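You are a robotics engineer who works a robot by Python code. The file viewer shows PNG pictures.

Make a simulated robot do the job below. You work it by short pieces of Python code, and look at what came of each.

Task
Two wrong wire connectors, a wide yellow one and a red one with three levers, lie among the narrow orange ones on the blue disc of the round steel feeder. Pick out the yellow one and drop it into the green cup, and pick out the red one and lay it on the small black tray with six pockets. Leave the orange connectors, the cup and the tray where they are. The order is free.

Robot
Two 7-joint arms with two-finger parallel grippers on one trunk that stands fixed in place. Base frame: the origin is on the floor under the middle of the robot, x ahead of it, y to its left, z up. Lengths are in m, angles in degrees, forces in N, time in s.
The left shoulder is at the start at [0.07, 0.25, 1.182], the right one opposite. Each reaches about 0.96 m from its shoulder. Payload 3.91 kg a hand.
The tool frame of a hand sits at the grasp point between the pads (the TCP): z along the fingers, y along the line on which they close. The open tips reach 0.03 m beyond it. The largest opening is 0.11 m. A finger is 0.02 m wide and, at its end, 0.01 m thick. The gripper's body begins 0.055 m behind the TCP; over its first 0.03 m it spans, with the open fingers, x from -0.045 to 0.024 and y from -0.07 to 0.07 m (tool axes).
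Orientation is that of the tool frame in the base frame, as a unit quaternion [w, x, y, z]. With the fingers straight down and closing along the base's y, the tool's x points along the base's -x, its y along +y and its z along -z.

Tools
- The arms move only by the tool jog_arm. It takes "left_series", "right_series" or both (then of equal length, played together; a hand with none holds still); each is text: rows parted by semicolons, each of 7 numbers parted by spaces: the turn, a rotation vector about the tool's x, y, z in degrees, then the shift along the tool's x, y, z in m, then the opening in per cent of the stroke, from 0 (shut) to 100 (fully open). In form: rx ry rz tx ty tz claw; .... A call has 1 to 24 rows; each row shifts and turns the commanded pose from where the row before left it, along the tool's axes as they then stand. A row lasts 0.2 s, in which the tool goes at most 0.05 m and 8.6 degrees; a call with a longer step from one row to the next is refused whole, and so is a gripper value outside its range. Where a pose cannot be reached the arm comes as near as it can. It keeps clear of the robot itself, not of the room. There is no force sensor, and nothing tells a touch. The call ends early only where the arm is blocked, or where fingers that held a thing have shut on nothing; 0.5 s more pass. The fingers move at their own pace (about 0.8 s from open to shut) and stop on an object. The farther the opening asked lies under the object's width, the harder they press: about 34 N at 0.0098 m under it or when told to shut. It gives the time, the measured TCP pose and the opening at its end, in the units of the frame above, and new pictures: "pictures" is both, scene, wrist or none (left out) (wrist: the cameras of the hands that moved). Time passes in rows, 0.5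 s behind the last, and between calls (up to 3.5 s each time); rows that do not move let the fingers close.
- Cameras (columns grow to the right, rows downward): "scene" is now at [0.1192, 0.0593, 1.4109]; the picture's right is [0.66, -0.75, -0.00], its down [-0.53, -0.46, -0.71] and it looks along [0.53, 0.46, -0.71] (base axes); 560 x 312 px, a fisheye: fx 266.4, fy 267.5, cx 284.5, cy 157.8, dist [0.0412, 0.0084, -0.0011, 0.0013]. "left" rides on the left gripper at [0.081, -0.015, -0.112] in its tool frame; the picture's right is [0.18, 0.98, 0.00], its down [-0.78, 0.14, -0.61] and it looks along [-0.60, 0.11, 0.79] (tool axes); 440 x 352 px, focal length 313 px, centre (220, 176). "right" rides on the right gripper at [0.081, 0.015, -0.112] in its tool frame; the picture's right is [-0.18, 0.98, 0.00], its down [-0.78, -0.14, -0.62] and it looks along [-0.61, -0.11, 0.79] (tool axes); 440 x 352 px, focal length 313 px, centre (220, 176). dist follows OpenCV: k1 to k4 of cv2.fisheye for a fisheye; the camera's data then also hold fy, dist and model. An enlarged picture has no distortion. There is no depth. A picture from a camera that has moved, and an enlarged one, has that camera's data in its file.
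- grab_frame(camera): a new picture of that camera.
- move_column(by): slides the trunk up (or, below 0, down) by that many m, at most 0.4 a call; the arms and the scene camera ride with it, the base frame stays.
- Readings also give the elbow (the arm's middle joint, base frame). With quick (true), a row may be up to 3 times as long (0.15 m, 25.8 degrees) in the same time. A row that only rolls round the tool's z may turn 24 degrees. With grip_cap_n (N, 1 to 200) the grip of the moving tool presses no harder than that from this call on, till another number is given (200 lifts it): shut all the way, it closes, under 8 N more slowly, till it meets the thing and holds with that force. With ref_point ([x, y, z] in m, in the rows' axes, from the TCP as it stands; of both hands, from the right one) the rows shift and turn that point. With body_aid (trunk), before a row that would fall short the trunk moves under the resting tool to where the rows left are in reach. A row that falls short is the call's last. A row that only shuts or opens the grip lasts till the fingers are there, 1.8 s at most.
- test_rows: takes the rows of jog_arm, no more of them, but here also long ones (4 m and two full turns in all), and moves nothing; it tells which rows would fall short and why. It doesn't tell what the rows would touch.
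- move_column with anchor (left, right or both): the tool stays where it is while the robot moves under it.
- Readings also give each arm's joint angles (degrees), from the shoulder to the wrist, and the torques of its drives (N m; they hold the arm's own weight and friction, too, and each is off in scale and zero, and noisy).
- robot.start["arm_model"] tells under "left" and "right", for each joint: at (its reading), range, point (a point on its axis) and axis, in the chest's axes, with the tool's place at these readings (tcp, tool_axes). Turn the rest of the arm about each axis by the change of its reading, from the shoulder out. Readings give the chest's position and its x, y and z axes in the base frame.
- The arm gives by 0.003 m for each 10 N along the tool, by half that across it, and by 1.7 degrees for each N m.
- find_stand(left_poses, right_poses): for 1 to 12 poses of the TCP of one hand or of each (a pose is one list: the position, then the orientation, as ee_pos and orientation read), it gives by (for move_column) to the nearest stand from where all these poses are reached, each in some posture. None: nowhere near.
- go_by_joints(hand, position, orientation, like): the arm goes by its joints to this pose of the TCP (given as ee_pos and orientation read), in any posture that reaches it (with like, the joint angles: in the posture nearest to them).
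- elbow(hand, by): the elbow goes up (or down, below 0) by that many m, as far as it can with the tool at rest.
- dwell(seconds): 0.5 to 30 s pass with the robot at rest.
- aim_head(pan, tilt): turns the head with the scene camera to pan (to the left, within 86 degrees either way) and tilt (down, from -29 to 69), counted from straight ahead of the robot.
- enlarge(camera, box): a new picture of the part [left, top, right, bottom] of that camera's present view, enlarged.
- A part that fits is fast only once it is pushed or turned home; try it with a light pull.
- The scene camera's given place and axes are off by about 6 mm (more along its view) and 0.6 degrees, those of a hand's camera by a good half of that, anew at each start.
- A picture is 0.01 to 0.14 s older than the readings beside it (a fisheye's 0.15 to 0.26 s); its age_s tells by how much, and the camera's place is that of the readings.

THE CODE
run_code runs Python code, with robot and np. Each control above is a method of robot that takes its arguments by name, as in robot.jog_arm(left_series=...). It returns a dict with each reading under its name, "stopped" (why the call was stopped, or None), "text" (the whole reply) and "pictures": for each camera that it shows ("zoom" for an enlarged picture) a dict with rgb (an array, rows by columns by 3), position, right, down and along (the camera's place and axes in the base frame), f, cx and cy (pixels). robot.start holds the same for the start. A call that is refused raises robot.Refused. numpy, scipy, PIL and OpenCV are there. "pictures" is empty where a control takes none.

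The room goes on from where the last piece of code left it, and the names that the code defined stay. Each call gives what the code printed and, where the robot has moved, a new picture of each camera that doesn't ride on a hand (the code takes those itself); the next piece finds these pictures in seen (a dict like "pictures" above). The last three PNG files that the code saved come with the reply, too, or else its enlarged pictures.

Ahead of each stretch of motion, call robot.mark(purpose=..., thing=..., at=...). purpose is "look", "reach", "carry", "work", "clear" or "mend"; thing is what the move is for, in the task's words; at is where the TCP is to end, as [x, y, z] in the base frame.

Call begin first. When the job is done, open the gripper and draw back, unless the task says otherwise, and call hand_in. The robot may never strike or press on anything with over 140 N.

Request:
begin()

```text
The code runs in /workdir/runs/start0.
time_s: 0.0
left_ee_pos: [0.42, 0.5438, 1.1794]
left_orientation: [0.0, 0.0, 1.0, 0.0]
left_opening: 0.1099
left_joint angles: [6.2, 99.1, 16.0, 106.8, 105.6, -108.2, 20.1]
left_joint torques: [7.1, 28.54, 11.77, -1.41, -0.07, 0.33, -0.24]
left_elbow: [0.0821, 0.6441, 1.2507]
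right_ee_pos: [0.5723, 0.0837, 1.19]
right_orientation: [0.0, -0.001, 1.0, -0.001]
right_opening: 0.1098
right_joint angles: [109.5, 4.8, -86.5, 76.4, -72.2, 99.2, -106.4]
right_joint torques: [24.69, 4.06, 11.81, -1.82, 0.26, -0.12, -0.26]
right_elbow: [0.4476, -0.2647, 1.3184]
trunk travel left (down, up): [-0.617, 0.323]
chest position: [0.0048, 0.0035, 1.1808]
chest axes: [[1.0, 0.0004, -0.0033], [-0.0004, 1.0, -0.0022], [0.0033, 0.0022, 1.0]]
head pan, tilt: [41.1, 44.8]
at 0 s; pictures: scene
```

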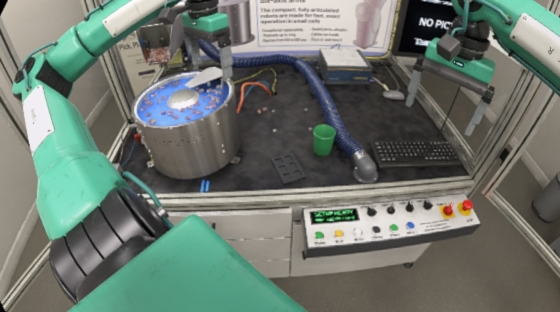

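```python
from PIL import Image
import json
print(robot.start.keys())
print(robot.start['arm_model'])
def save(p,name,s=1):
    im=Image.fromarray(np.asarray(p['rgb']).astype(np.uint8))
    if s!=1: im=im.resize((int(im.width*s),int(im.height*s)),Image.LANCZOS)
    im.save(name)
S0=robot.start['pictures']['scene']
print({k:v for k,v in S0.items() if k!='rgb'})
save(S0,'s0.png',2.5)
r=robot.grab_frame(camera='left'); L0=r['pictures']['left']; save(L0,'l0.png',2.5)
print({k:v for k,v in L0.items() if k!='rgb'})
r=robot.enlarge(camera='scene',box=[125,60,245,140]); Z0=r['pictures']['zoom']; save(Z0,'z0.png')
print({k:v for k,v in Z0.items() if k!='rgb'},Z0['rgb'].shape)
```

```text
dict_keys(['stopped', 'text', 'time_s', 'left_ee_pos', 'left_orientation', 'left_opening', 'left_joint angles', 'left_joint torques', 'left_elbow', 'right_ee_pos', 'right_orientation', 'right_opening', 'right_joint angles', 'right_joint torques', 'right_elbow', 'trunk travel left (down, up)', 'chest position', 'chest axes', 'head pan, tilt', 'pictures', 'arm_model'])
{'left': {'at': [6.22, 99.05, 16.0, 106.8, 105.64, -108.17, 20.1], 'range': [[-66.0, 170.0], [-23.0, 147.0], [-147.0, 147.0], [2.0, 144.0], [-164.0, 164.0], [-115.0, 115.0], [-172.0, 172.0]], 'point': [[0.0661, 0.1718, 0.0009], [0.0661, 0.2474, 0.0011], [0.064, 0.3659, 0.0201], [0.0776, 0.6414, 0.072], [0.188, 0.6213, 0.1146], [0.412, 0.5389, 0.1941], [0.4124, 0.5391, 0.1391]], 'axis': [[0.0, -1.0, -0.0022], [0.9937, -0.0002, 0.1116], [0.0176, -0.9872, -0.1585], [0.3799, 0.1532, -0.9122], [-0.8904, 0.3276, -0.3158], [-0.3436, -0.9391, -0.0054], [-0.0057, -0.0036, 1.0]], 'slides': [False, False, False, False, False, False, False], 'tcp': [0.4131, 0.5395, 0.0041], 'tool_axes': [[-1.0, -0.0001, -0.0057], [-0.0001, 1.0, 0.0036], [0.0057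, 0.0036, -1.0]]}, 'right': {'at': [109.53, 4.85, -86.53, 76.4, -72.23, 99.17, -106.4], 'range': [[-66.0, 170.0], [-23.0, 147.0], [-147.0, 147.0], [2.0, 144.0], [-164.0, 164.0], [-115.0, 115.0], [-172.0, 172.0]], 'point': [[0.0661, -0.177, 0.0002], [0.0661, -0.2526, 0.0], [0.1787, -0.2628, 0.0403], [0.4425, -0.2668, 0.1362], [0.4933, -0.161, 0.1617], [0.5633, 0.0771, 0.203], [0.5636, 0.0773, 0.148]], 'axis': [[0.0, -1.0, -0.0022], [0.3374, 0.002, -0.9414], [0.938, -0.0852, 0.336], [-0.3416, -0.0624, 0.9378], [0.2779, 0.9465, 0.1642], [-0.9592, 0.2826, -0.0051], [0.0063, 0.0033, -1.0]], 'slides': [False, False, False, False, False, False, False], 'tcp': [0.5645, 0.0777, 0.0131], 'tool_axes': [[-1.0, 0.0002, -0.0063], [0.0002, 1.0, 0.0033], [0.0063, 0.0033, -1.0]]}}
{'position': array([0.1192, 0.0593, 1.4109]), 'right': array([ 6.570e-01, -7.539e-01, -5.000e-04]), 'down': array([-0.5337, -0.4647, -0.7066]), 'along': array([ 0.5324,  0.4645, -0.7077]), 'f': 266.4, 'cx': 284.5, 'cy': 157.8, 'fy': 267.5, 'dist': array([ 0.0412,  0.0084, -0.0011,  0.0013]), 'model': 'fisheye', 'age_s': 0.19}
{'position': array([0.3402, 0.5307, 1.2927]), 'right': array([-0.178 ,  0.984 , -0.0012]), 'down': array([0.7763, 0.1411, 0.6144]), 'along': array([ 0.6048,  0.1085, -0.789 ]), 'f': 313.2, 'cx': 220.0, 'cy': 176.0, 'age_s': 0.107}
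{'position': array([0.1192, 0.0593, 1.4109]), 'right': array([ 6.570e-01, -7.539e-01, -5.000e-04]), 'down': array([-0.5337, -0.4647, -0.7066]), 'along': array([ 0.5324,  0.4645, -0.7077]), 'f': 1018.0, 'cx': 712.2, 'cy': 531.6, 'age_s': 0.19} (560, 560, 3)
at 0 s; pictures: s0.png, l0.png, z0.png
```

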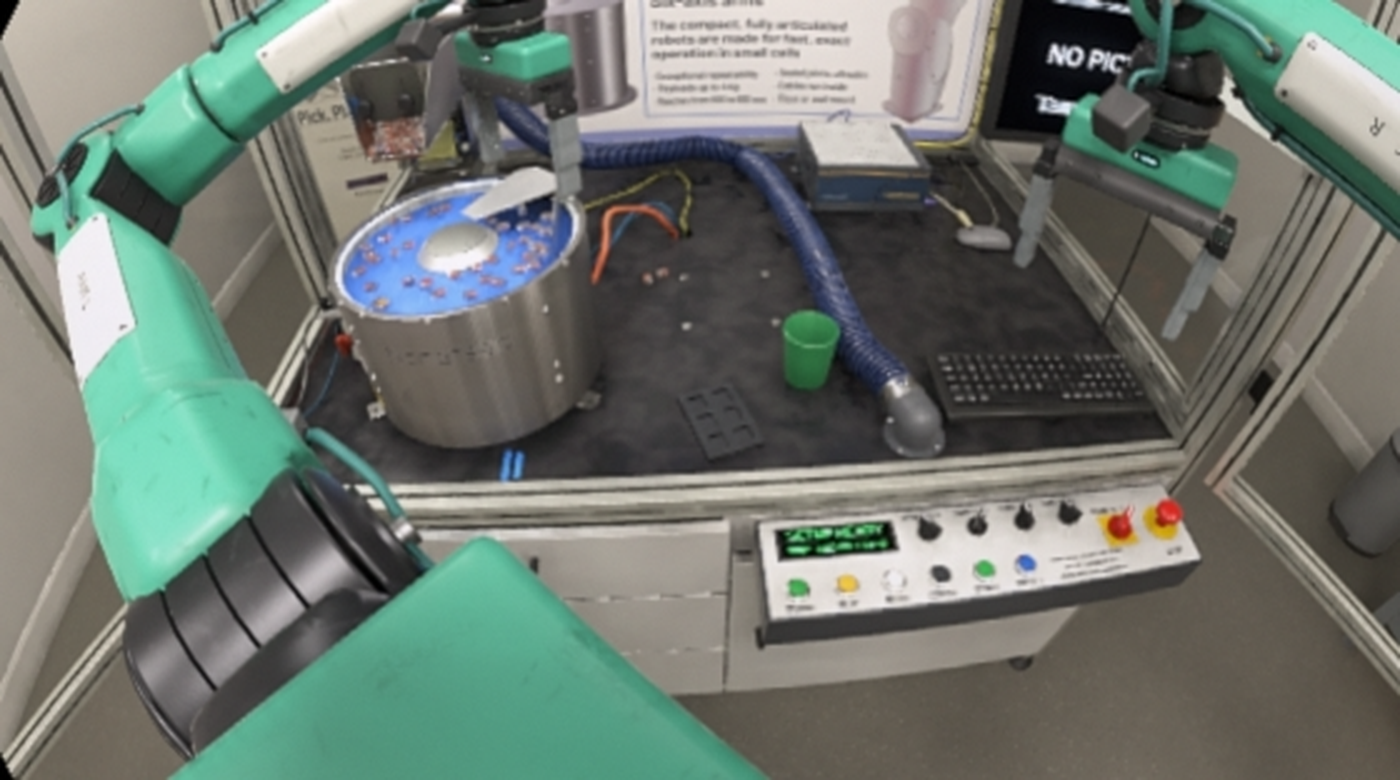

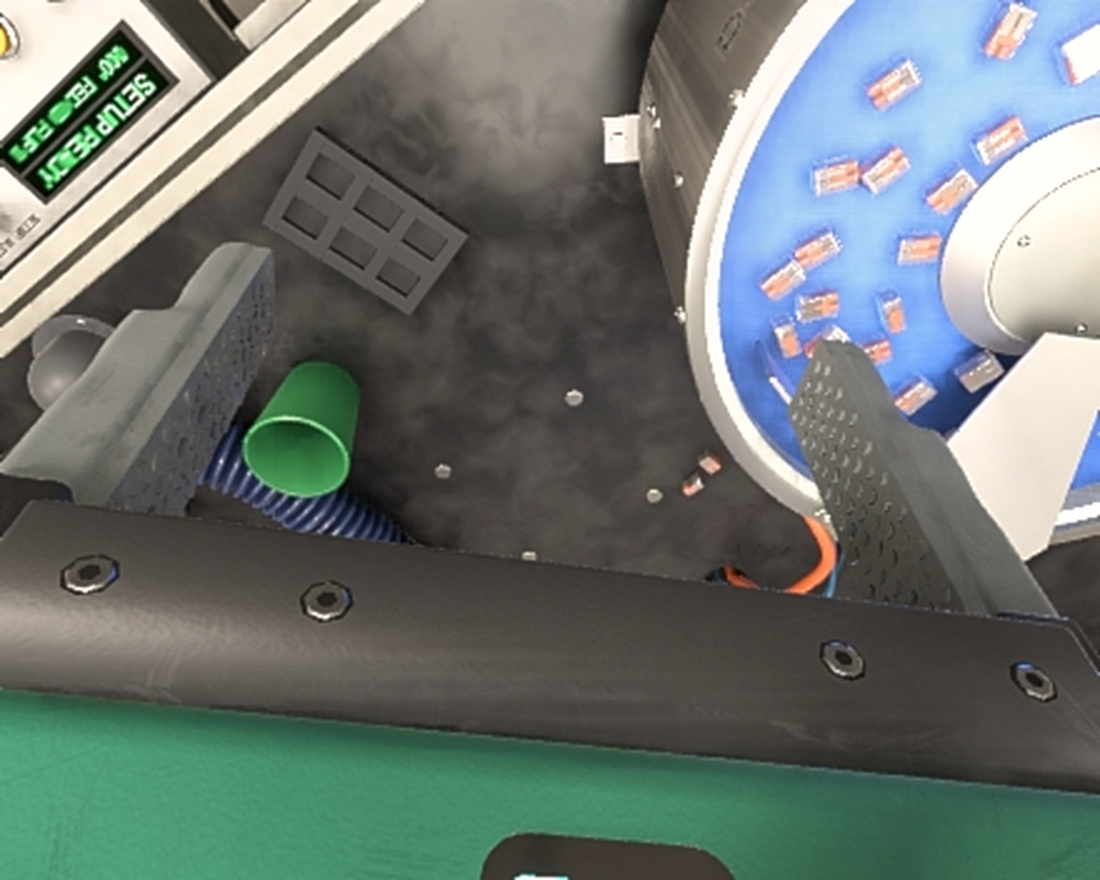

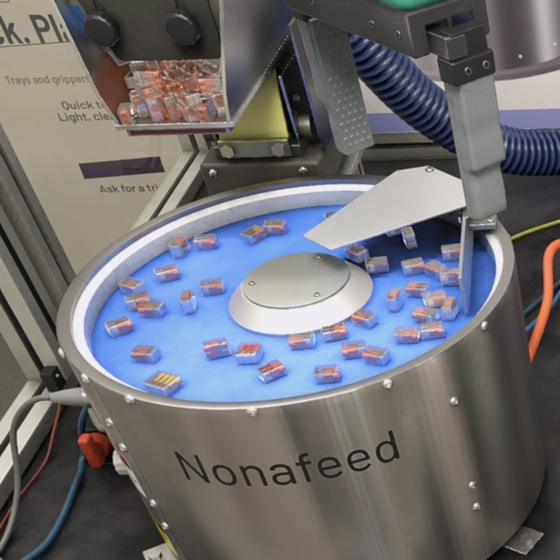

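```python
r=robot.enlarge(camera='scene',box=[140,95,192,135]); Z1=r['pictures']['zoom']; save(Z1,'z1.png',2)
r=robot.enlarge(camera='scene',box=[262,115,342,195]); Z2=r['pictures']['zoom']; save(Z2,'z2.png',2)
r=robot.enlarge(camera='left',box=[300,0,440,140]); Z3=r['pictures']['zoom']; save(Z3,'z3.png',2)
for Z in (Z1,Z2,Z3): print({k:v for k,v in Z.items() if k!='rgb'},Z['rgb'].shape)
```

```text
{'position': array([0.1192, 0.0593, 1.4109]), 'right': array([ 6.570e-01, -7.539e-01, -5.000e-04]), 'down': array([-0.5337, -0.4647, -0.7066]), 'along': array([ 0.5324,  0.4645, -0.7077]), 'f': 2089.0, 'cx': 1287.8, 'cy': 645.5, 'age_s': 0.19} (560, 560, 3)
{'position': array([0.1192, 0.0593, 1.4109]), 'right': array([ 6.570e-01, -7.539e-01, -5.000e-04]), 'down': array([-0.5337, -0.4647, -0.7066]), 'along': array([ 0.5324,  0.4645, -0.7077]), 'f': 1831.1, 'cx': 156.0, 'cy': 299.9, 'age_s': 0.19} (560, 560, 3)
{'position': array([0.3402, 0.5307, 1.2927]), 'right': array([-0.178 ,  0.984 , -0.0012]), 'down': array([0.7763, 0.1411, 0.6144]), 'along': array([ 0.6048,  0.1085, -0.789 ]), 'f': 787.5, 'cx': -113.1, 'cy': 442.5, 'age_s': 0.107} (352, 440, 3)
at 0 s; pictures: z1.png, z2.png, z3.png
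```

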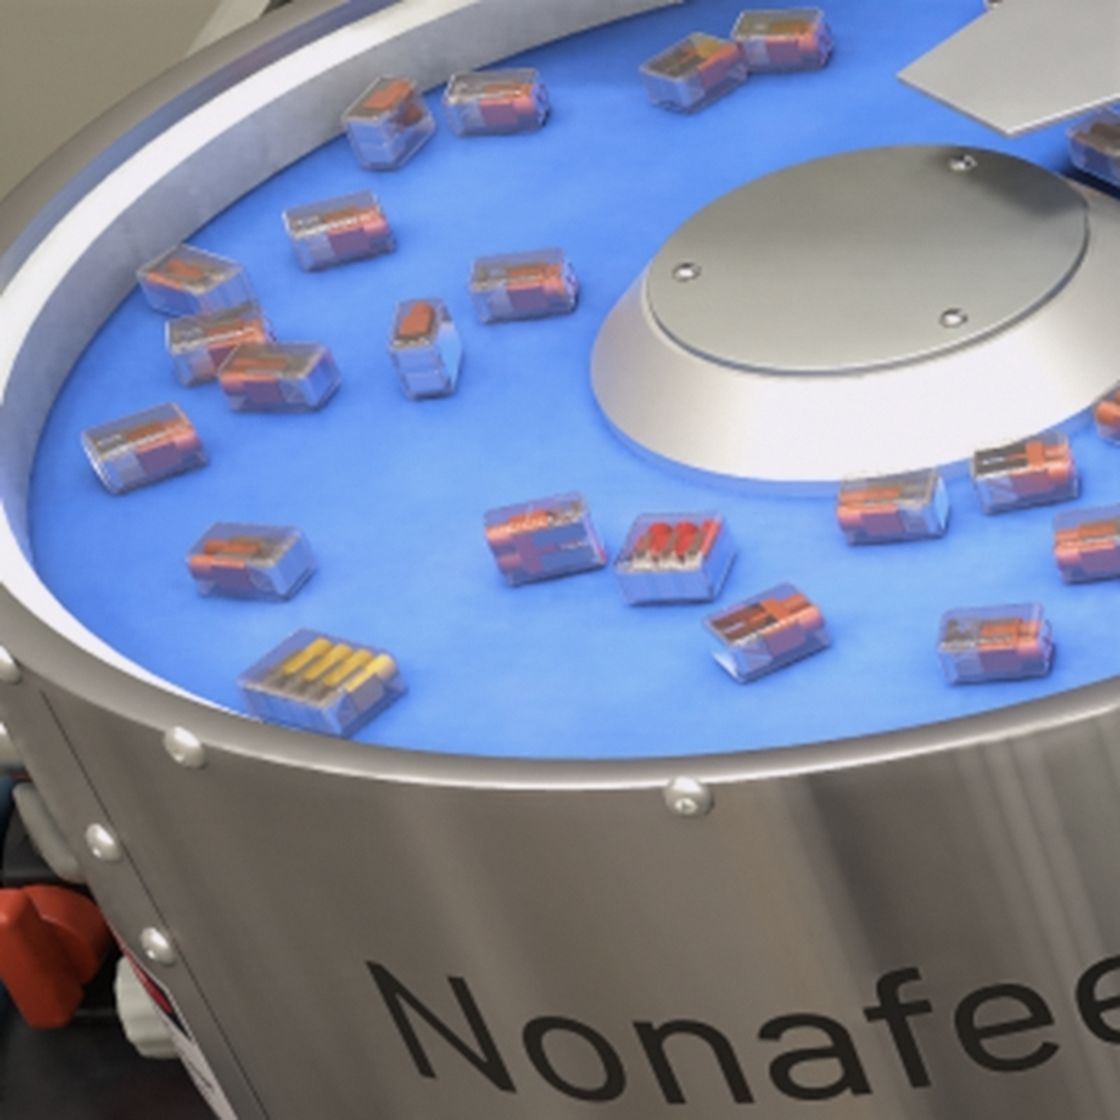

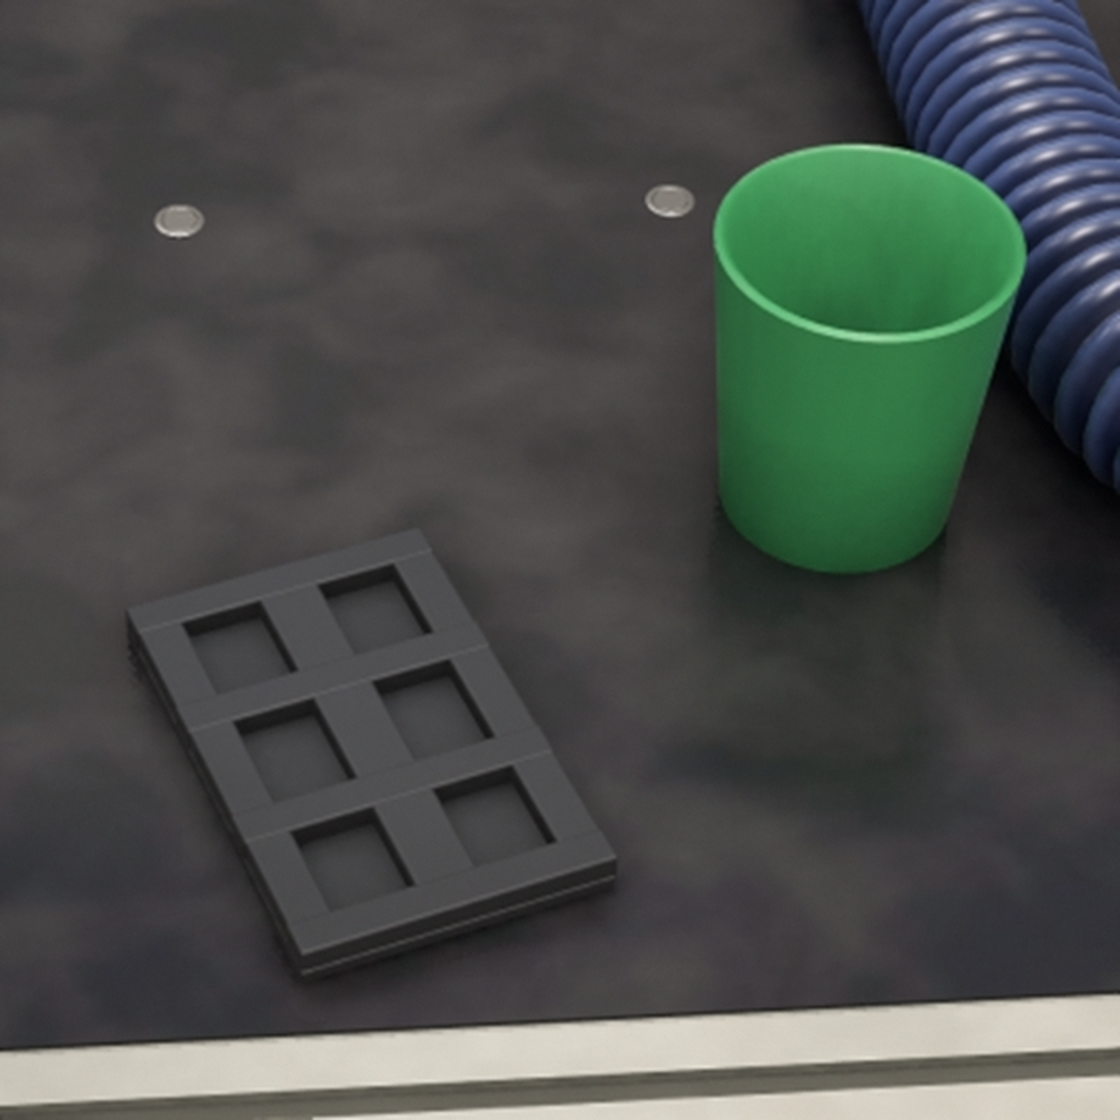

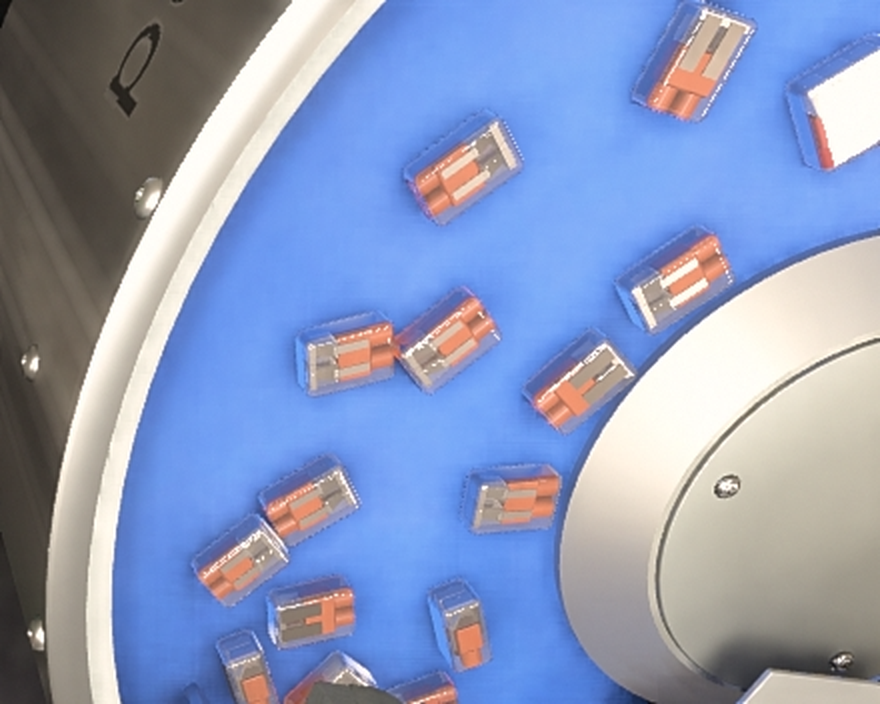

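```python
import cv2
from scipy.spatial.transform import Rotation as Rot
def ray(p,u,v,s=1):
    # u,v in picture scaled by s
    u=(u+0.5)/s-0.5 if False else u/s; v=v/s
    if p.get('model')=='fisheye':
        K=np.array([[p['f'],0,p['cx']],[0,p['fy'],p['cy']],[0,0,1]])
        x,y=cv2.fisheye.undistortPoints(np.array([[[u,v]]],float),K,np.array(p['dist']))[0,0]
    else:
        x=(u-p['cx'])/p['f']; y=(v-p['cy'])/p['f']
    d=x*np.array(p['right'])+y*np.array(p['down'])+np.array(p['along'])
    return np.array(p['position'],float),d/np.linalg.norm(d)
def tri(*rays):
    A=np.zeros((3,3));b=np.zeros(3)
    for o,d in rays:
        M=np.eye(3)-np.outer(d,d);A+=M;b+=M@o
    X=np.linalg.solve(A,b)
    return X,[round(float(np.linalg.norm(np.cross(X-o,d))),4) for o,d in rays]
def onz(r,z):
    o,d=r; return o+d*(z-o[2])/d[2]
def proj(p,X,s=1):
    d=np.array(X)-p['position']; z=d@p['along']
    return np.array([(p['cx']+p['f']*(d@p['right'])/z)*s,(p['cy']+p['f']*(d@p['down'])/z)*s])
np.set_printoptions(precision=4,suppress=True)
print('screw1',tri(ray(Z1,952,318,2),ray(Z3,727,486,2)))
print('screw2',tri(ray(Z1,962,162,2),ray(Z3,842,661,2)))
print('conn a',tri(ray(Z1,765,630,2),ray(Z3,695,62,2)))
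print('conn b',tri(ray(Z1,995,642,2),ray(Z3,464,167,2)))
print('conn c',tri(ray(Z1,892,506,2),ray(Z3,675,280,2)))
r=robot.enlarge(camera='left',box=[90,40,250,200]); Z4=r['pictures']['zoom']; save(Z4,'z4.png',2.5)
r=robot.grab_frame(camera='right'); R0=r['pictures']['right']; save(R0,'r0.png',2.5)
print({k:v for k,v in R0.items() if k!='rgb'})
```

```text
screw1 (array([0.4417, 0.7557, 0.9742]), [0.0003, 0.0003])
screw2 (array([0.4766, 0.8053, 0.9737]), [0.0005, 0.0005])
conn a (array([0.3692, 0.7123, 0.9614]), [0.0008, 0.0008])
conn b (array([0.3944, 0.6776, 0.9615]), [0.0007, 0.0007])
conn c (array([0.4071, 0.7304, 0.9603]), [0.0006, 0.0006])
{'position': array([0.4921, 0.0982, 1.3014]), 'right': array([ 0.1783,  0.9839, -0.0022]), 'down': array([ 0.7761, -0.1394,  0.615 ]), 'along': array([ 0.6048, -0.1114, -0.7885]), 'f': 313.2, 'cx': 220.0, 'cy': 176.0, 'age_s': 0.096}
at 0 s; pictures: z4.png, r0.png
```

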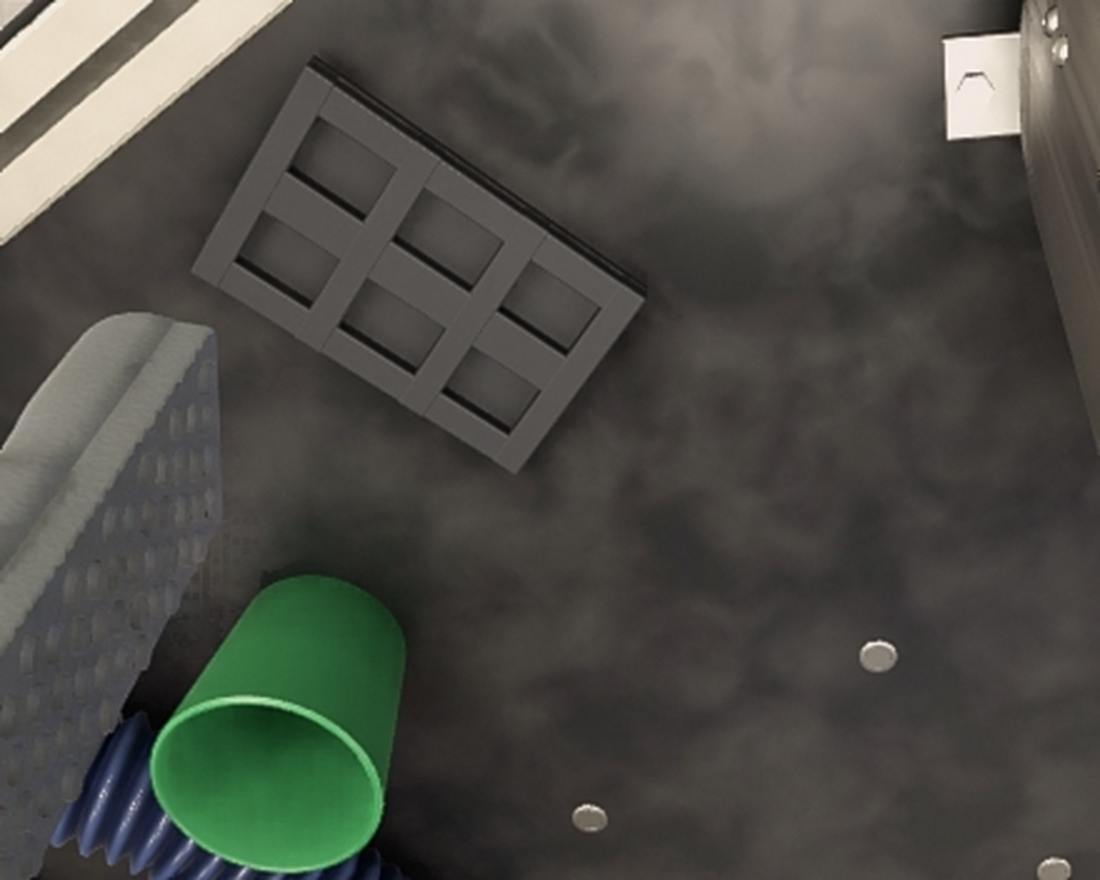

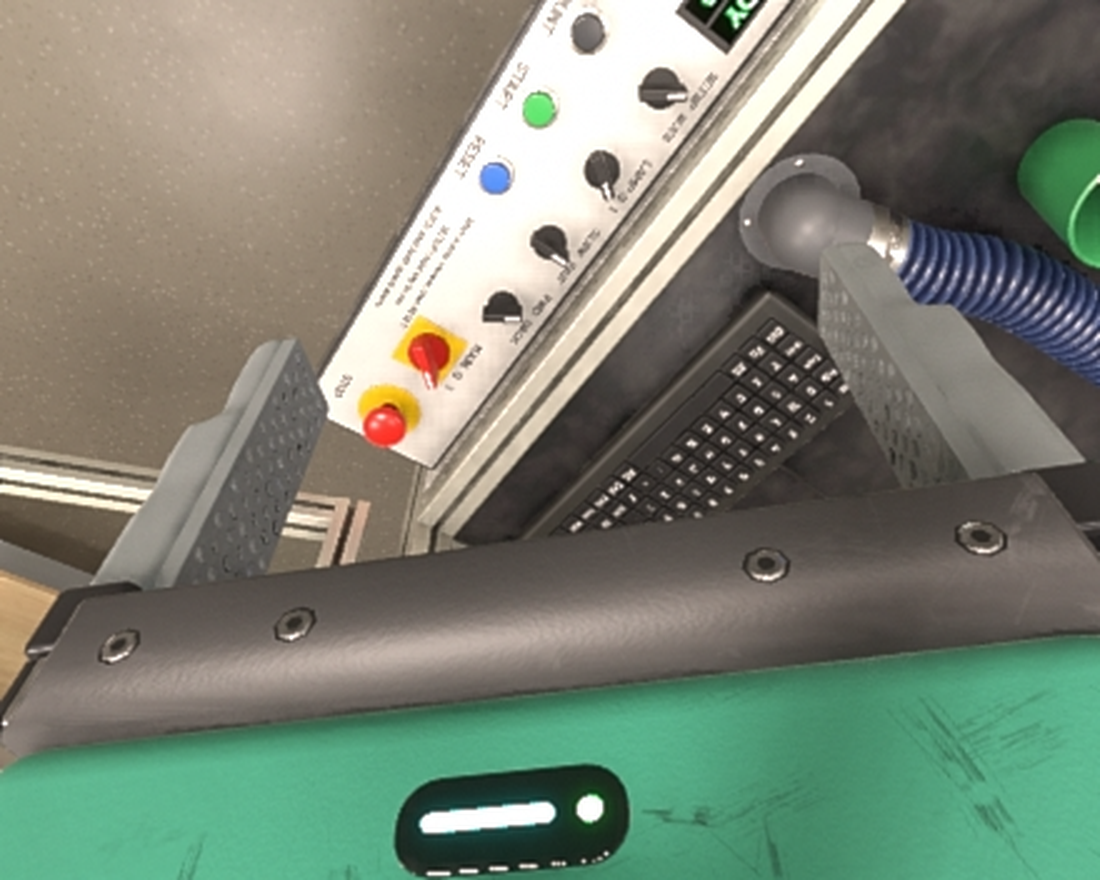

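```python
tc=[]
for a,b in [((127,610),(645,297)),((418,529),(514,473)),((617,859),(191,270)),((302,955),(307,66))]:
    X,e=tri(ray(Z2,*a,2),ray(Z4,*b,2.5)); tc.append(X); print('tray',X,e)
tc=np.array(tc); print(tc.mean(0),[np.linalg.norm(tc[i]-tc[i-1]) for i in range(4)])
print('cup',tri(ray(Z2,870,242,2),ray(Z4,267,785,2.5)))
print('screw',tri(ray(Z2,179,220,2),ray(Z4,878,656,2.5)),tri(ray(Z2,670,200,2),ray(Z4,590,818,2.5)))
for z in (0.963,):
    Y=np.array([onz(ray(Z1,*a,2),z) for a in [(240,680),(303,628),(402,657),(340,708)]]); print('Y',Y,Y.mean(0),[np.linalg.norm(Y[i]-Y[i-1]) for i in range(4)])
    Rr=np.array([onz(ray(Z1,*a,2),z) for a in [(615,568),(641,514),(727,513),(709,570)]]); print('R',Rr,Rr.mean(0),[np.linalg.norm(Rr[i]-Rr[i-1]) for i in range(4)])
r=robot.enlarge(camera='scene',box=[145,113,161,129]); Z5=r['pictures']['zoom']; save(Z5,'z5.png',1.6)
r=robot.enlarge(camera='scene',box=[160,105,180,125]); Z6=r['pictures']['zoom']; save(Z6,'z6.png',1.6)
# top-down rectification
def rect(p,z,x0,x1,y0,y1,res=0.0003,name='rect.png'):
    # picture up = +x, left = +y
    xs=np.arange(x1,x0,-res); ys=np.arange(y1,y0,-res)
    X,Y=np.meshgrid(xs,ys,indexing='ij')
    P=np.stack([X,Y,np.full_like(X,z)],-1)-p['position']
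    zz=P@p['along']; u=p['cx']+p['f']*(P@p['right'])/zz-0.5; v=p['cy']+p['f']*(P@p['down'])/zz-0.5
    im=cv2.remap(np.ascontiguousarray(p['rgb']).astype(np.uint8),u.astype(np.float32),v.astype(np.float32),cv2.INTER_CUBIC)
    st=0.02 if x1-x0>0.15 else 0.01
    for x in np.arange(np.ceil(x0/st)*st,x1,st):
        i=int((x1-x)/res); cv2.line(im,(0,i),(12,i),(255,255,0),1); cv2.putText(im,'%.2f'%x,(14,i+4),0,0.4,(255,255,0),1)
        for y in np.arange(np.ceil(y0/st)*st,y1,st):
            j=int((y1-y)/res); cv2.circle(im,(j,i),1,(0,0,0),-1)
    for y in np.arange(np.ceil(y0/st)*st,y1,st):
        j=int((y1-y)/res); cv2.line(im,(j,0),(j,12),(255,255,0),1); cv2.putText(im,'%.2f'%y,(j-14,24),0,0.4,(255,255,0),1)
    if name: Image.fromarray(im).save(name)
    return im
_=rect(Z0,0.96,0.26,0.62,0.60,0.98,0.0004)
```

```text
tray [0.5715 0.5137 0.7676] [0.001, 0.001]
tray [0.641  0.4771 0.769 ] [0.0019, 0.0019]
tray [0.5866 0.3716 0.7692] [0.0018, 0.0018]
tray [0.5169 0.4078 0.7688] [0.0015, 0.0015]
[0.579  0.4426 0.7687] [np.float64(0.11918378309073181), np.float64(0.07855349810901706), np.float64(0.11874628590858026), np.float64(0.0785153704368805)]
cup (array([0.7313, 0.4112, 0.8428]), [0.0022, 0.0022])
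screw (array([0.7025, 0.6165, 0.7567]), [0.0014, 0.0014]) (array([0.8002, 0.5171, 0.7579]), [0.002, 0.002])
Y [[0.2995 0.7666 0.963 ]
 [0.3146 0.7728 0.963 ]
 [0.3219 0.7512 0.963 ]
 [0.307  0.7455 0.963 ]] [0.3108 0.759  0.963 ] [np.float64(0.0223858950342692), np.float64(0.01634982731108734), np.float64(0.022768139444115026), np.float64(0.015904593246477913)]
R [[0.3614 0.7472 0.963 ]
 [0.3738 0.7591 0.963 ]
 [0.3845 0.7473 0.963 ]
 [0.3724 0.7336 0.963 ]] [0.373  0.7468 0.963 ] [np.float64(0.017436399954849975), np.float64(0.017188865070253457), np.float64(0.015912833195582426), np.float64(0.018271256127406398)]
at 0 s; pictures: z5.png, z6.png, rect.png
```

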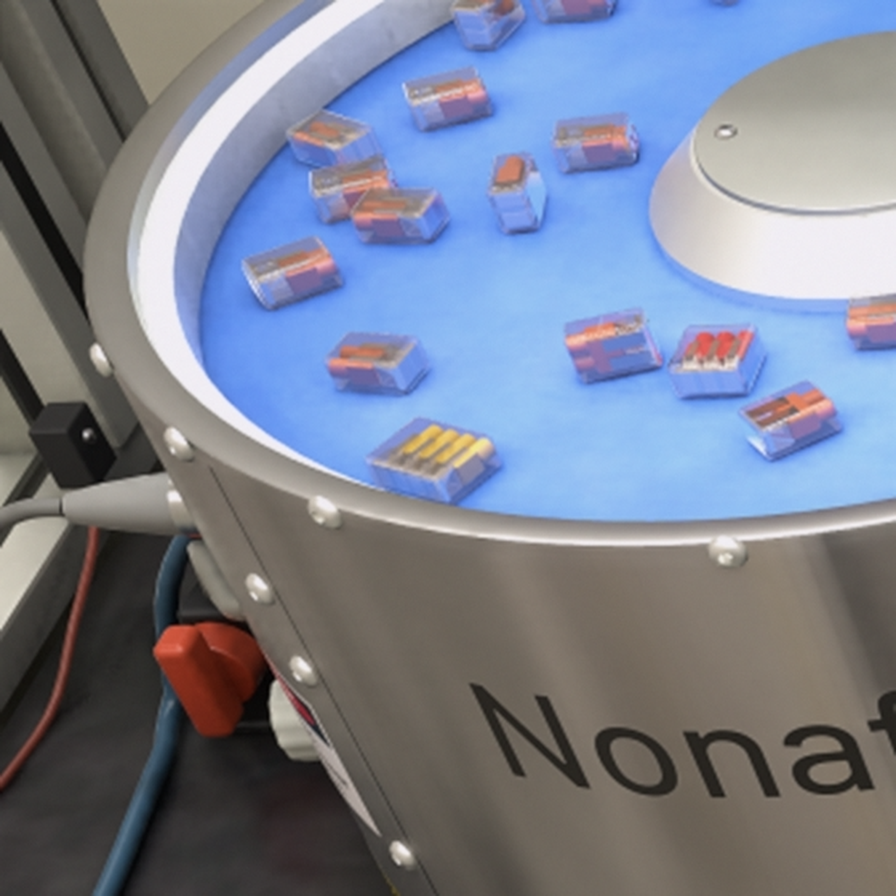

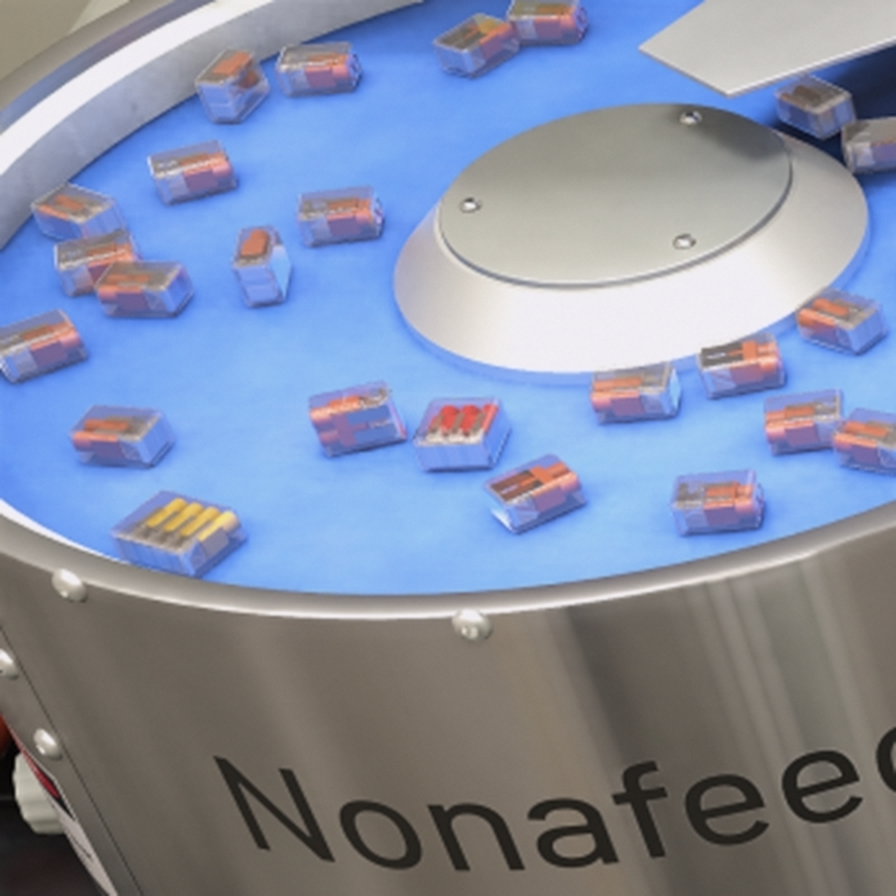

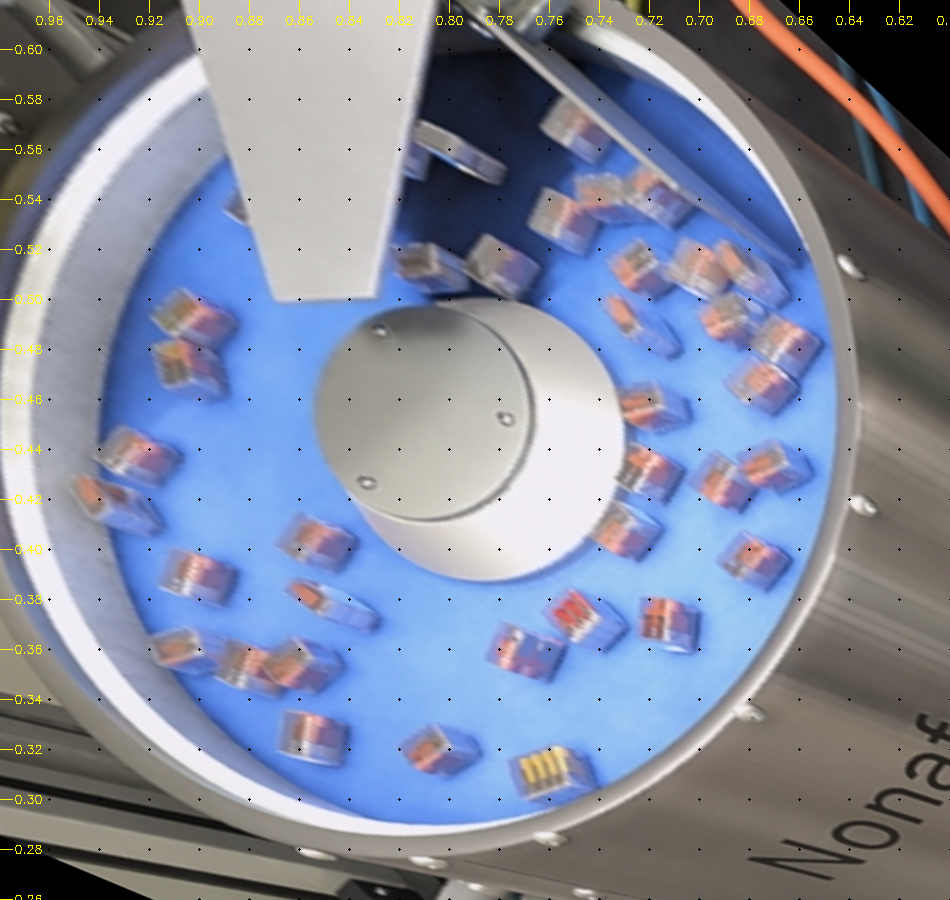

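```python
r=robot.enlarge(camera='scene',box=[60,0,240,180]); Z7=r['pictures']['zoom']; save(Z7,'z7.png',2)
r=robot.enlarge(camera='scene',box=[120,10,200,90]); Z8=r['pictures']['zoom']; save(Z8,'z8.png',2)
save(Z0,'z0.png',2)
for uv in [(400,483),(700,474),(1175,437),(322,310),(290,400),(975,150),(420,165)]:
    print(uv,onz(ray(S0,*uv,2.5),0.758))
for z in (1.0,1.05,1.1,1.15): print(z,onz(ray(Z0,120,130),z),onz(ray(Z0,232,128),z))
```

```text
(400, 483) [0.2216 0.6872 0.758 ]
(700, 474) [0.4964 0.407  0.758 ]
(1175, 437) [ 1.0009 -0.0978  0.758 ]
(322, 310) [0.3113 1.1579 0.758 ]
(290, 400) [0.1709 0.9743 0.758 ]
(975, 150) [1.6997 0.5562 0.758 ]
(420, 165) [0.7381 1.544  0.758 ]
1.0 [0.465  1.1007 1.    ] [0.5366 1.0251 1.    ]
1.05 [0.4229 0.974  1.05  ] [0.4858 0.9075 1.05  ]
1.1 [0.3808 0.8472 1.1   ] [0.435 0.79  1.1  ]
1.15 [0.3388 0.7205 1.15  ] [0.3842 0.6725 1.15  ]
at 0 s; pictures: z7.png, z8.png, z0.png
```

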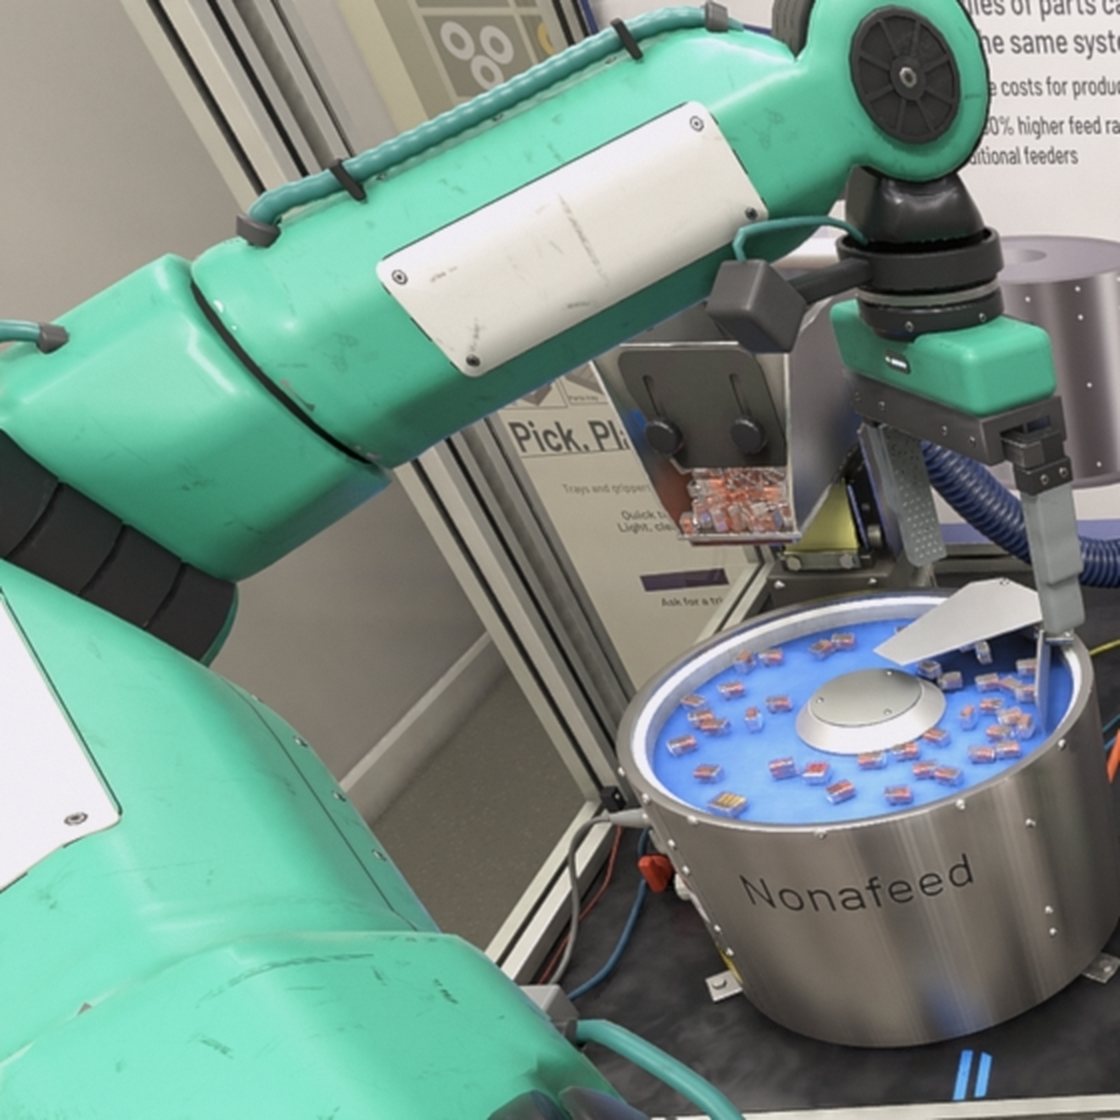

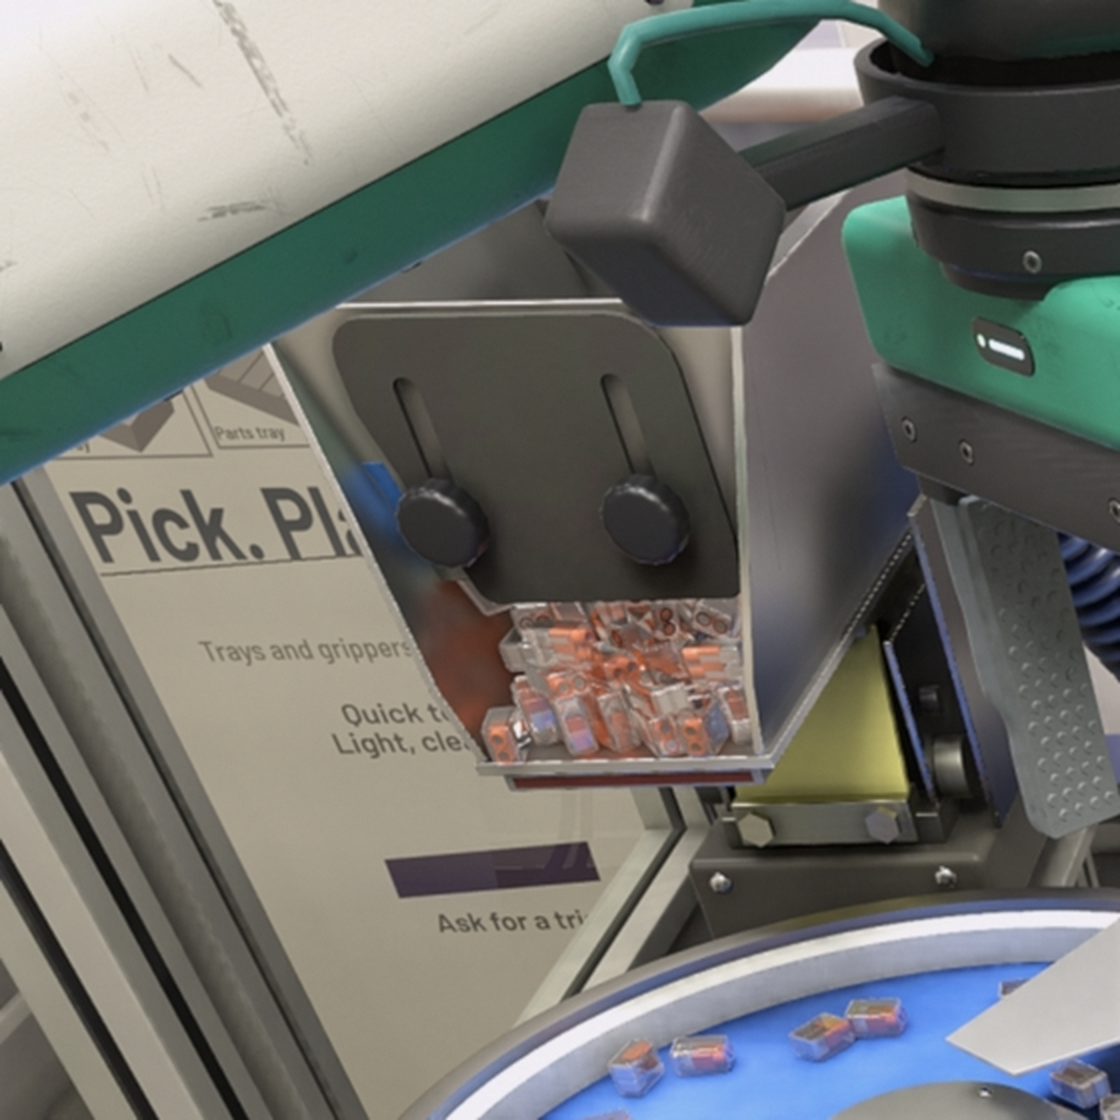

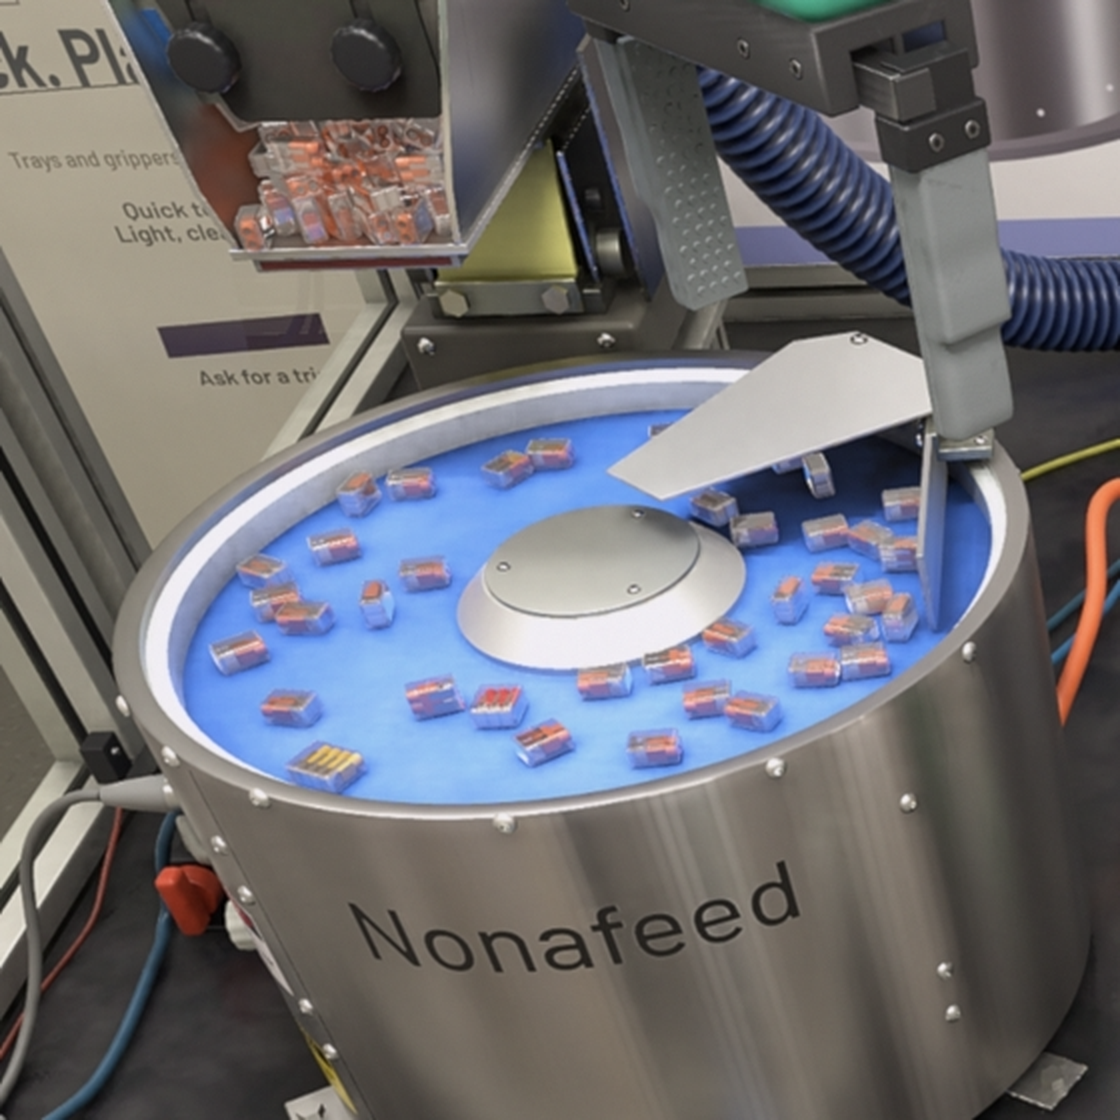

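```python
def projf(p,X):
    d=np.array(X)-p['position']; c=np.array([d@p['right'],d@p['down'],d@p['along']])
    K=np.array([[p['f'],0,p['cx']],[0,p['fy'],p['cy']],[0,0,1]])
    return cv2.fisheye.projectPoints(c.reshape(1,1,3),np.zeros(3),np.zeros(3),K,np.array(p['dist']))[0].ravel()
for z in (0.76,1.0,1.2,1.4): print(z,projf(S0,[0.02,0.87,z])*2.5)
for uv in [(1240,490),(1400,640),(0,740),(55,660),(110,590)]:
    print(uv,onz(ray(S0,*uv,2.5),0.76),onz(ray(S0,*uv,2.5),0.0))
r=robot.enlarge(camera='scene',box=[0,150,160,310]); save(r['pictures']['zoom'],'z9.png',1.5)
from scipy.optimize import least_squares
def fitc(rays,x0):
    def f(x): return [np.linalg.norm(onz(r,x[2])[:2]-x[:2])-x[3] for r in rays]
    s=least_squares(f,x0); return s.x,np.abs(s.fun).max()
# dome base
rs=[ray(Z0,*a,2) for a in [(457,620),(480,650),(560,669),(735,600),(746,572),(725,535)]]+[ray(Z3,*a,2) for a in [(558,570),(580,655),(610,700),(590,445),(790,260),(875,238)]]
print('dome base',fitc(rs,[0.44,0.78,0.955,0.06]))
rs=[ray(Z0,*a,2) for a in [(184,690),(200,630),(300,530),(460,447),(560,422),(660,411),(990,560)]]+[ray(Z3,*a,2) for a in [(112,600),(130,440),(200,245),(300,92),(380,5)]]
print('disc edge?',fitc(rs[:6],[0.44,0.78,0.955,0.15]))
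for z in (0.953,0.955,0.957):
    P=np.array([onz(q,z) for q in rs[:6]])[:,:2]; s=least_squares(lambda x:np.linalg.norm(P-x[:2],axis=1)-x[2],[.44,.78,.15]); print(z,s.x)
rs=[ray(Z0,*a,2) for a in [(140,660),(175,725),(280,782),(450,803),(640,785),(800,738),(930,655),(1005,550)]]+rs[7:]
print('rim inner',fitc(rs,[0.44,0.78,0.98,0.15]))
```

```text
0.76 [229.2664 491.9602]
1.0 [138.589  366.0553]
1.2 [ 52.688  223.6026]
1.4 [-33.8481  44.8489]
(1240, 490) [ 0.9657 -0.2204  0.76  ] [ 1.9541 -0.5471  0.    ]
(1400, 640) [ 0.8709 -0.5332  0.76  ] [ 1.7486 -1.2251  0.    ]
(0, 740) [-0.4393  0.7593  0.76  ] [-1.0914  1.5767  0.    ]
(55, 660) [-0.3178  0.811   0.76  ] [-0.8282  1.6886  0.    ]
(110, 590) [-0.2022  0.8538  0.76  ] [-0.5774  1.7815  0.    ]
dome base (array([0.445 , 0.7883, 0.9602, 0.0577]), np.float64(0.002846699241615895))
disc edge? (array([0.1192, 0.0593, 1.4109, 0.    ]), np.float64(4.26316853105991e-09))
0.953 [0.4496 0.7882 0.1636]
0.955 [0.4481 0.785  0.1629]
0.957 [0.4467 0.7818 0.1622]
rim inner (array([0.4474, 0.7932, 0.9736, 0.1669]), np.float64(0.002701342384773847))
at 0 s; pictures: z9.png
```

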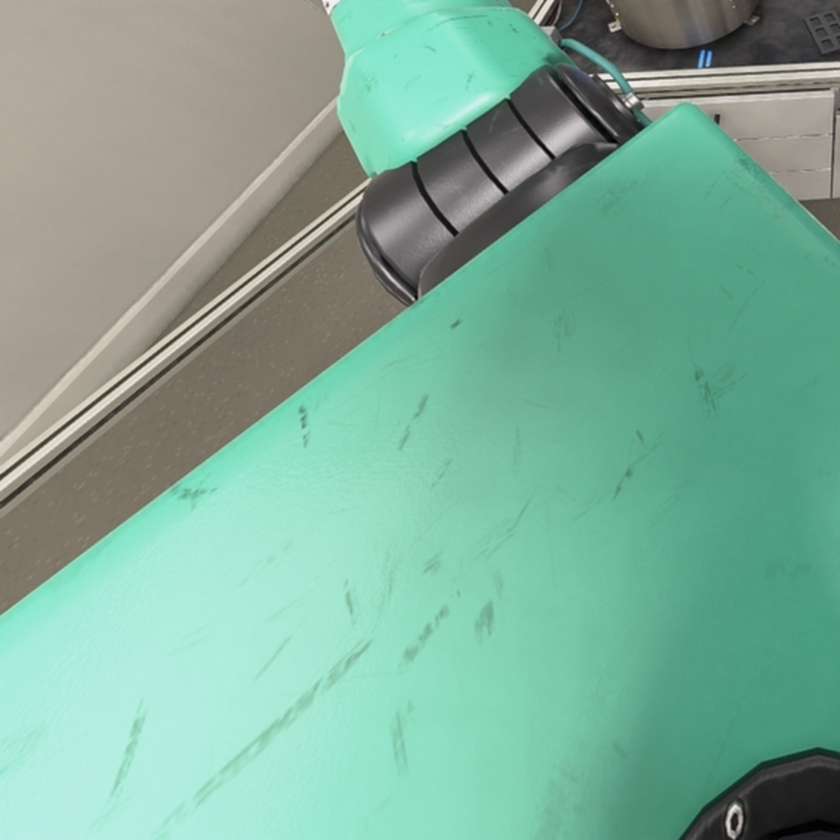

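```python
def Rq(q): return Rot.from_quat([q[1],q[2],q[3],q[0]])
def Rdown(yaw): return Rot.from_euler('z',yaw,degrees=True)*Rq([0,0,1,0])
last=robot.start
cmd={'p':np.array(last['left_ee_pos']),'R':Rq(last['left_orientation']),'g':100.0}
def bez(P,n=400):
    P=np.array(P,float); t=np.linspace(0,1,n)[:,None,None]; Q=np.repeat(P[None],n,0)
    while Q.shape[1]>1: Q=Q[:,:-1]*(1-t)+Q[:,1:]*t
    return Q[:,0]
def plan(path,R1=None,g1=None,vmax=0.04,n=None,rwin=(0,1),gwin=(0,1),ramp=0.3):
    path=np.array(path); s=np.r_[0,np.cumsum(np.linalg.norm(np.diff(path,axis=0),axis=1))]; L=s[-1]
    R0=cmd['R']; R1=R0 if R1 is None else R1; g0=cmd['g']; g1=g0 if g1 is None else g1
    if n is None: n=max(2,int(np.ceil(L/vmax/(1-ramp))))
    tm=(np.arange(n)+0.5)/n; v=np.minimum(1,np.minimum(tm,1-tm)/ramp); f=np.cumsum(v)/v.sum()
    rv=(R0.inv()*R1).as_rotvec(); out=[]
    for a in f:
        p=np.array([np.interp(a*L,s,path[:,k]) for k in range(3)])
        b=np.clip((a-rwin[0])/(rwin[1]-rwin[0]),0,1); c=np.clip((a-gwin[0])/(gwin[1]-gwin[0]),0,1)
        out.append((p,R0*Rot.from_rotvec(rv*b),g0+(g1-g0)*c))
    return out
def rows(poses):
    p,R=cmd['p'],cmd['R']; o=[]
    for p1,R1,g in poses:
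        t=R.inv().apply(p1-p); rv=np.degrees((R.inv()*R1).as_rotvec())
        o.append('%.3f %.3f %.3f %.5f %.5f %.5f %.1f'%(*rv,*t,g)); p,R=p1,R1
    return '; '.join(o)
def run(poses,**kw):
    global last
    r=robot.jog_arm(left_series=rows(poses),pictures=kw.pop('pictures','wrist'),**kw); last=r
    cmd['p'],cmd['R'],cmd['g']=poses[-1]
    print('stopped',r['stopped'],'t',r['time_s'],'pos',r['left_ee_pos'],'cmd',cmd['p'],'rot err',np.degrees((Rq(r['left_orientation'])*cmd['R'].inv()).as_rotvec()),'open',r['left_opening'])
    print('joints',r['left_joint angles'],'torq',r['left_joint torques'],'elbow',r['left_elbow'],'chest',r['chest position'])
    return r
H=np.array([0.311,0.759,1.04])
ps=plan(bez([cmd['p'],[0.32,0.74,1.14],H]),Rdown(19),35)
print(robot.test_rows(left_series=rows(ps))['text'])
def q(R): x=R.as_quat(); return [x[3],x[0],x[1],x[2]]
print(robot.find_stand(left_poses=[[0.311,0.759,0.985]+q(Rdown(19)),[0.731,0.411,0.86]+q(Rdown(19)),[0.373,0.747,0.985]+q(Rdown(-45)),[0.373,0.747,0.985]+q(Rdown(45)),[0.579,0.443,0.795]+q(Rdown(-28))])['text'])
```

```text
every row is in reach
by: 0.0
at 0 s; pictures: scene
```

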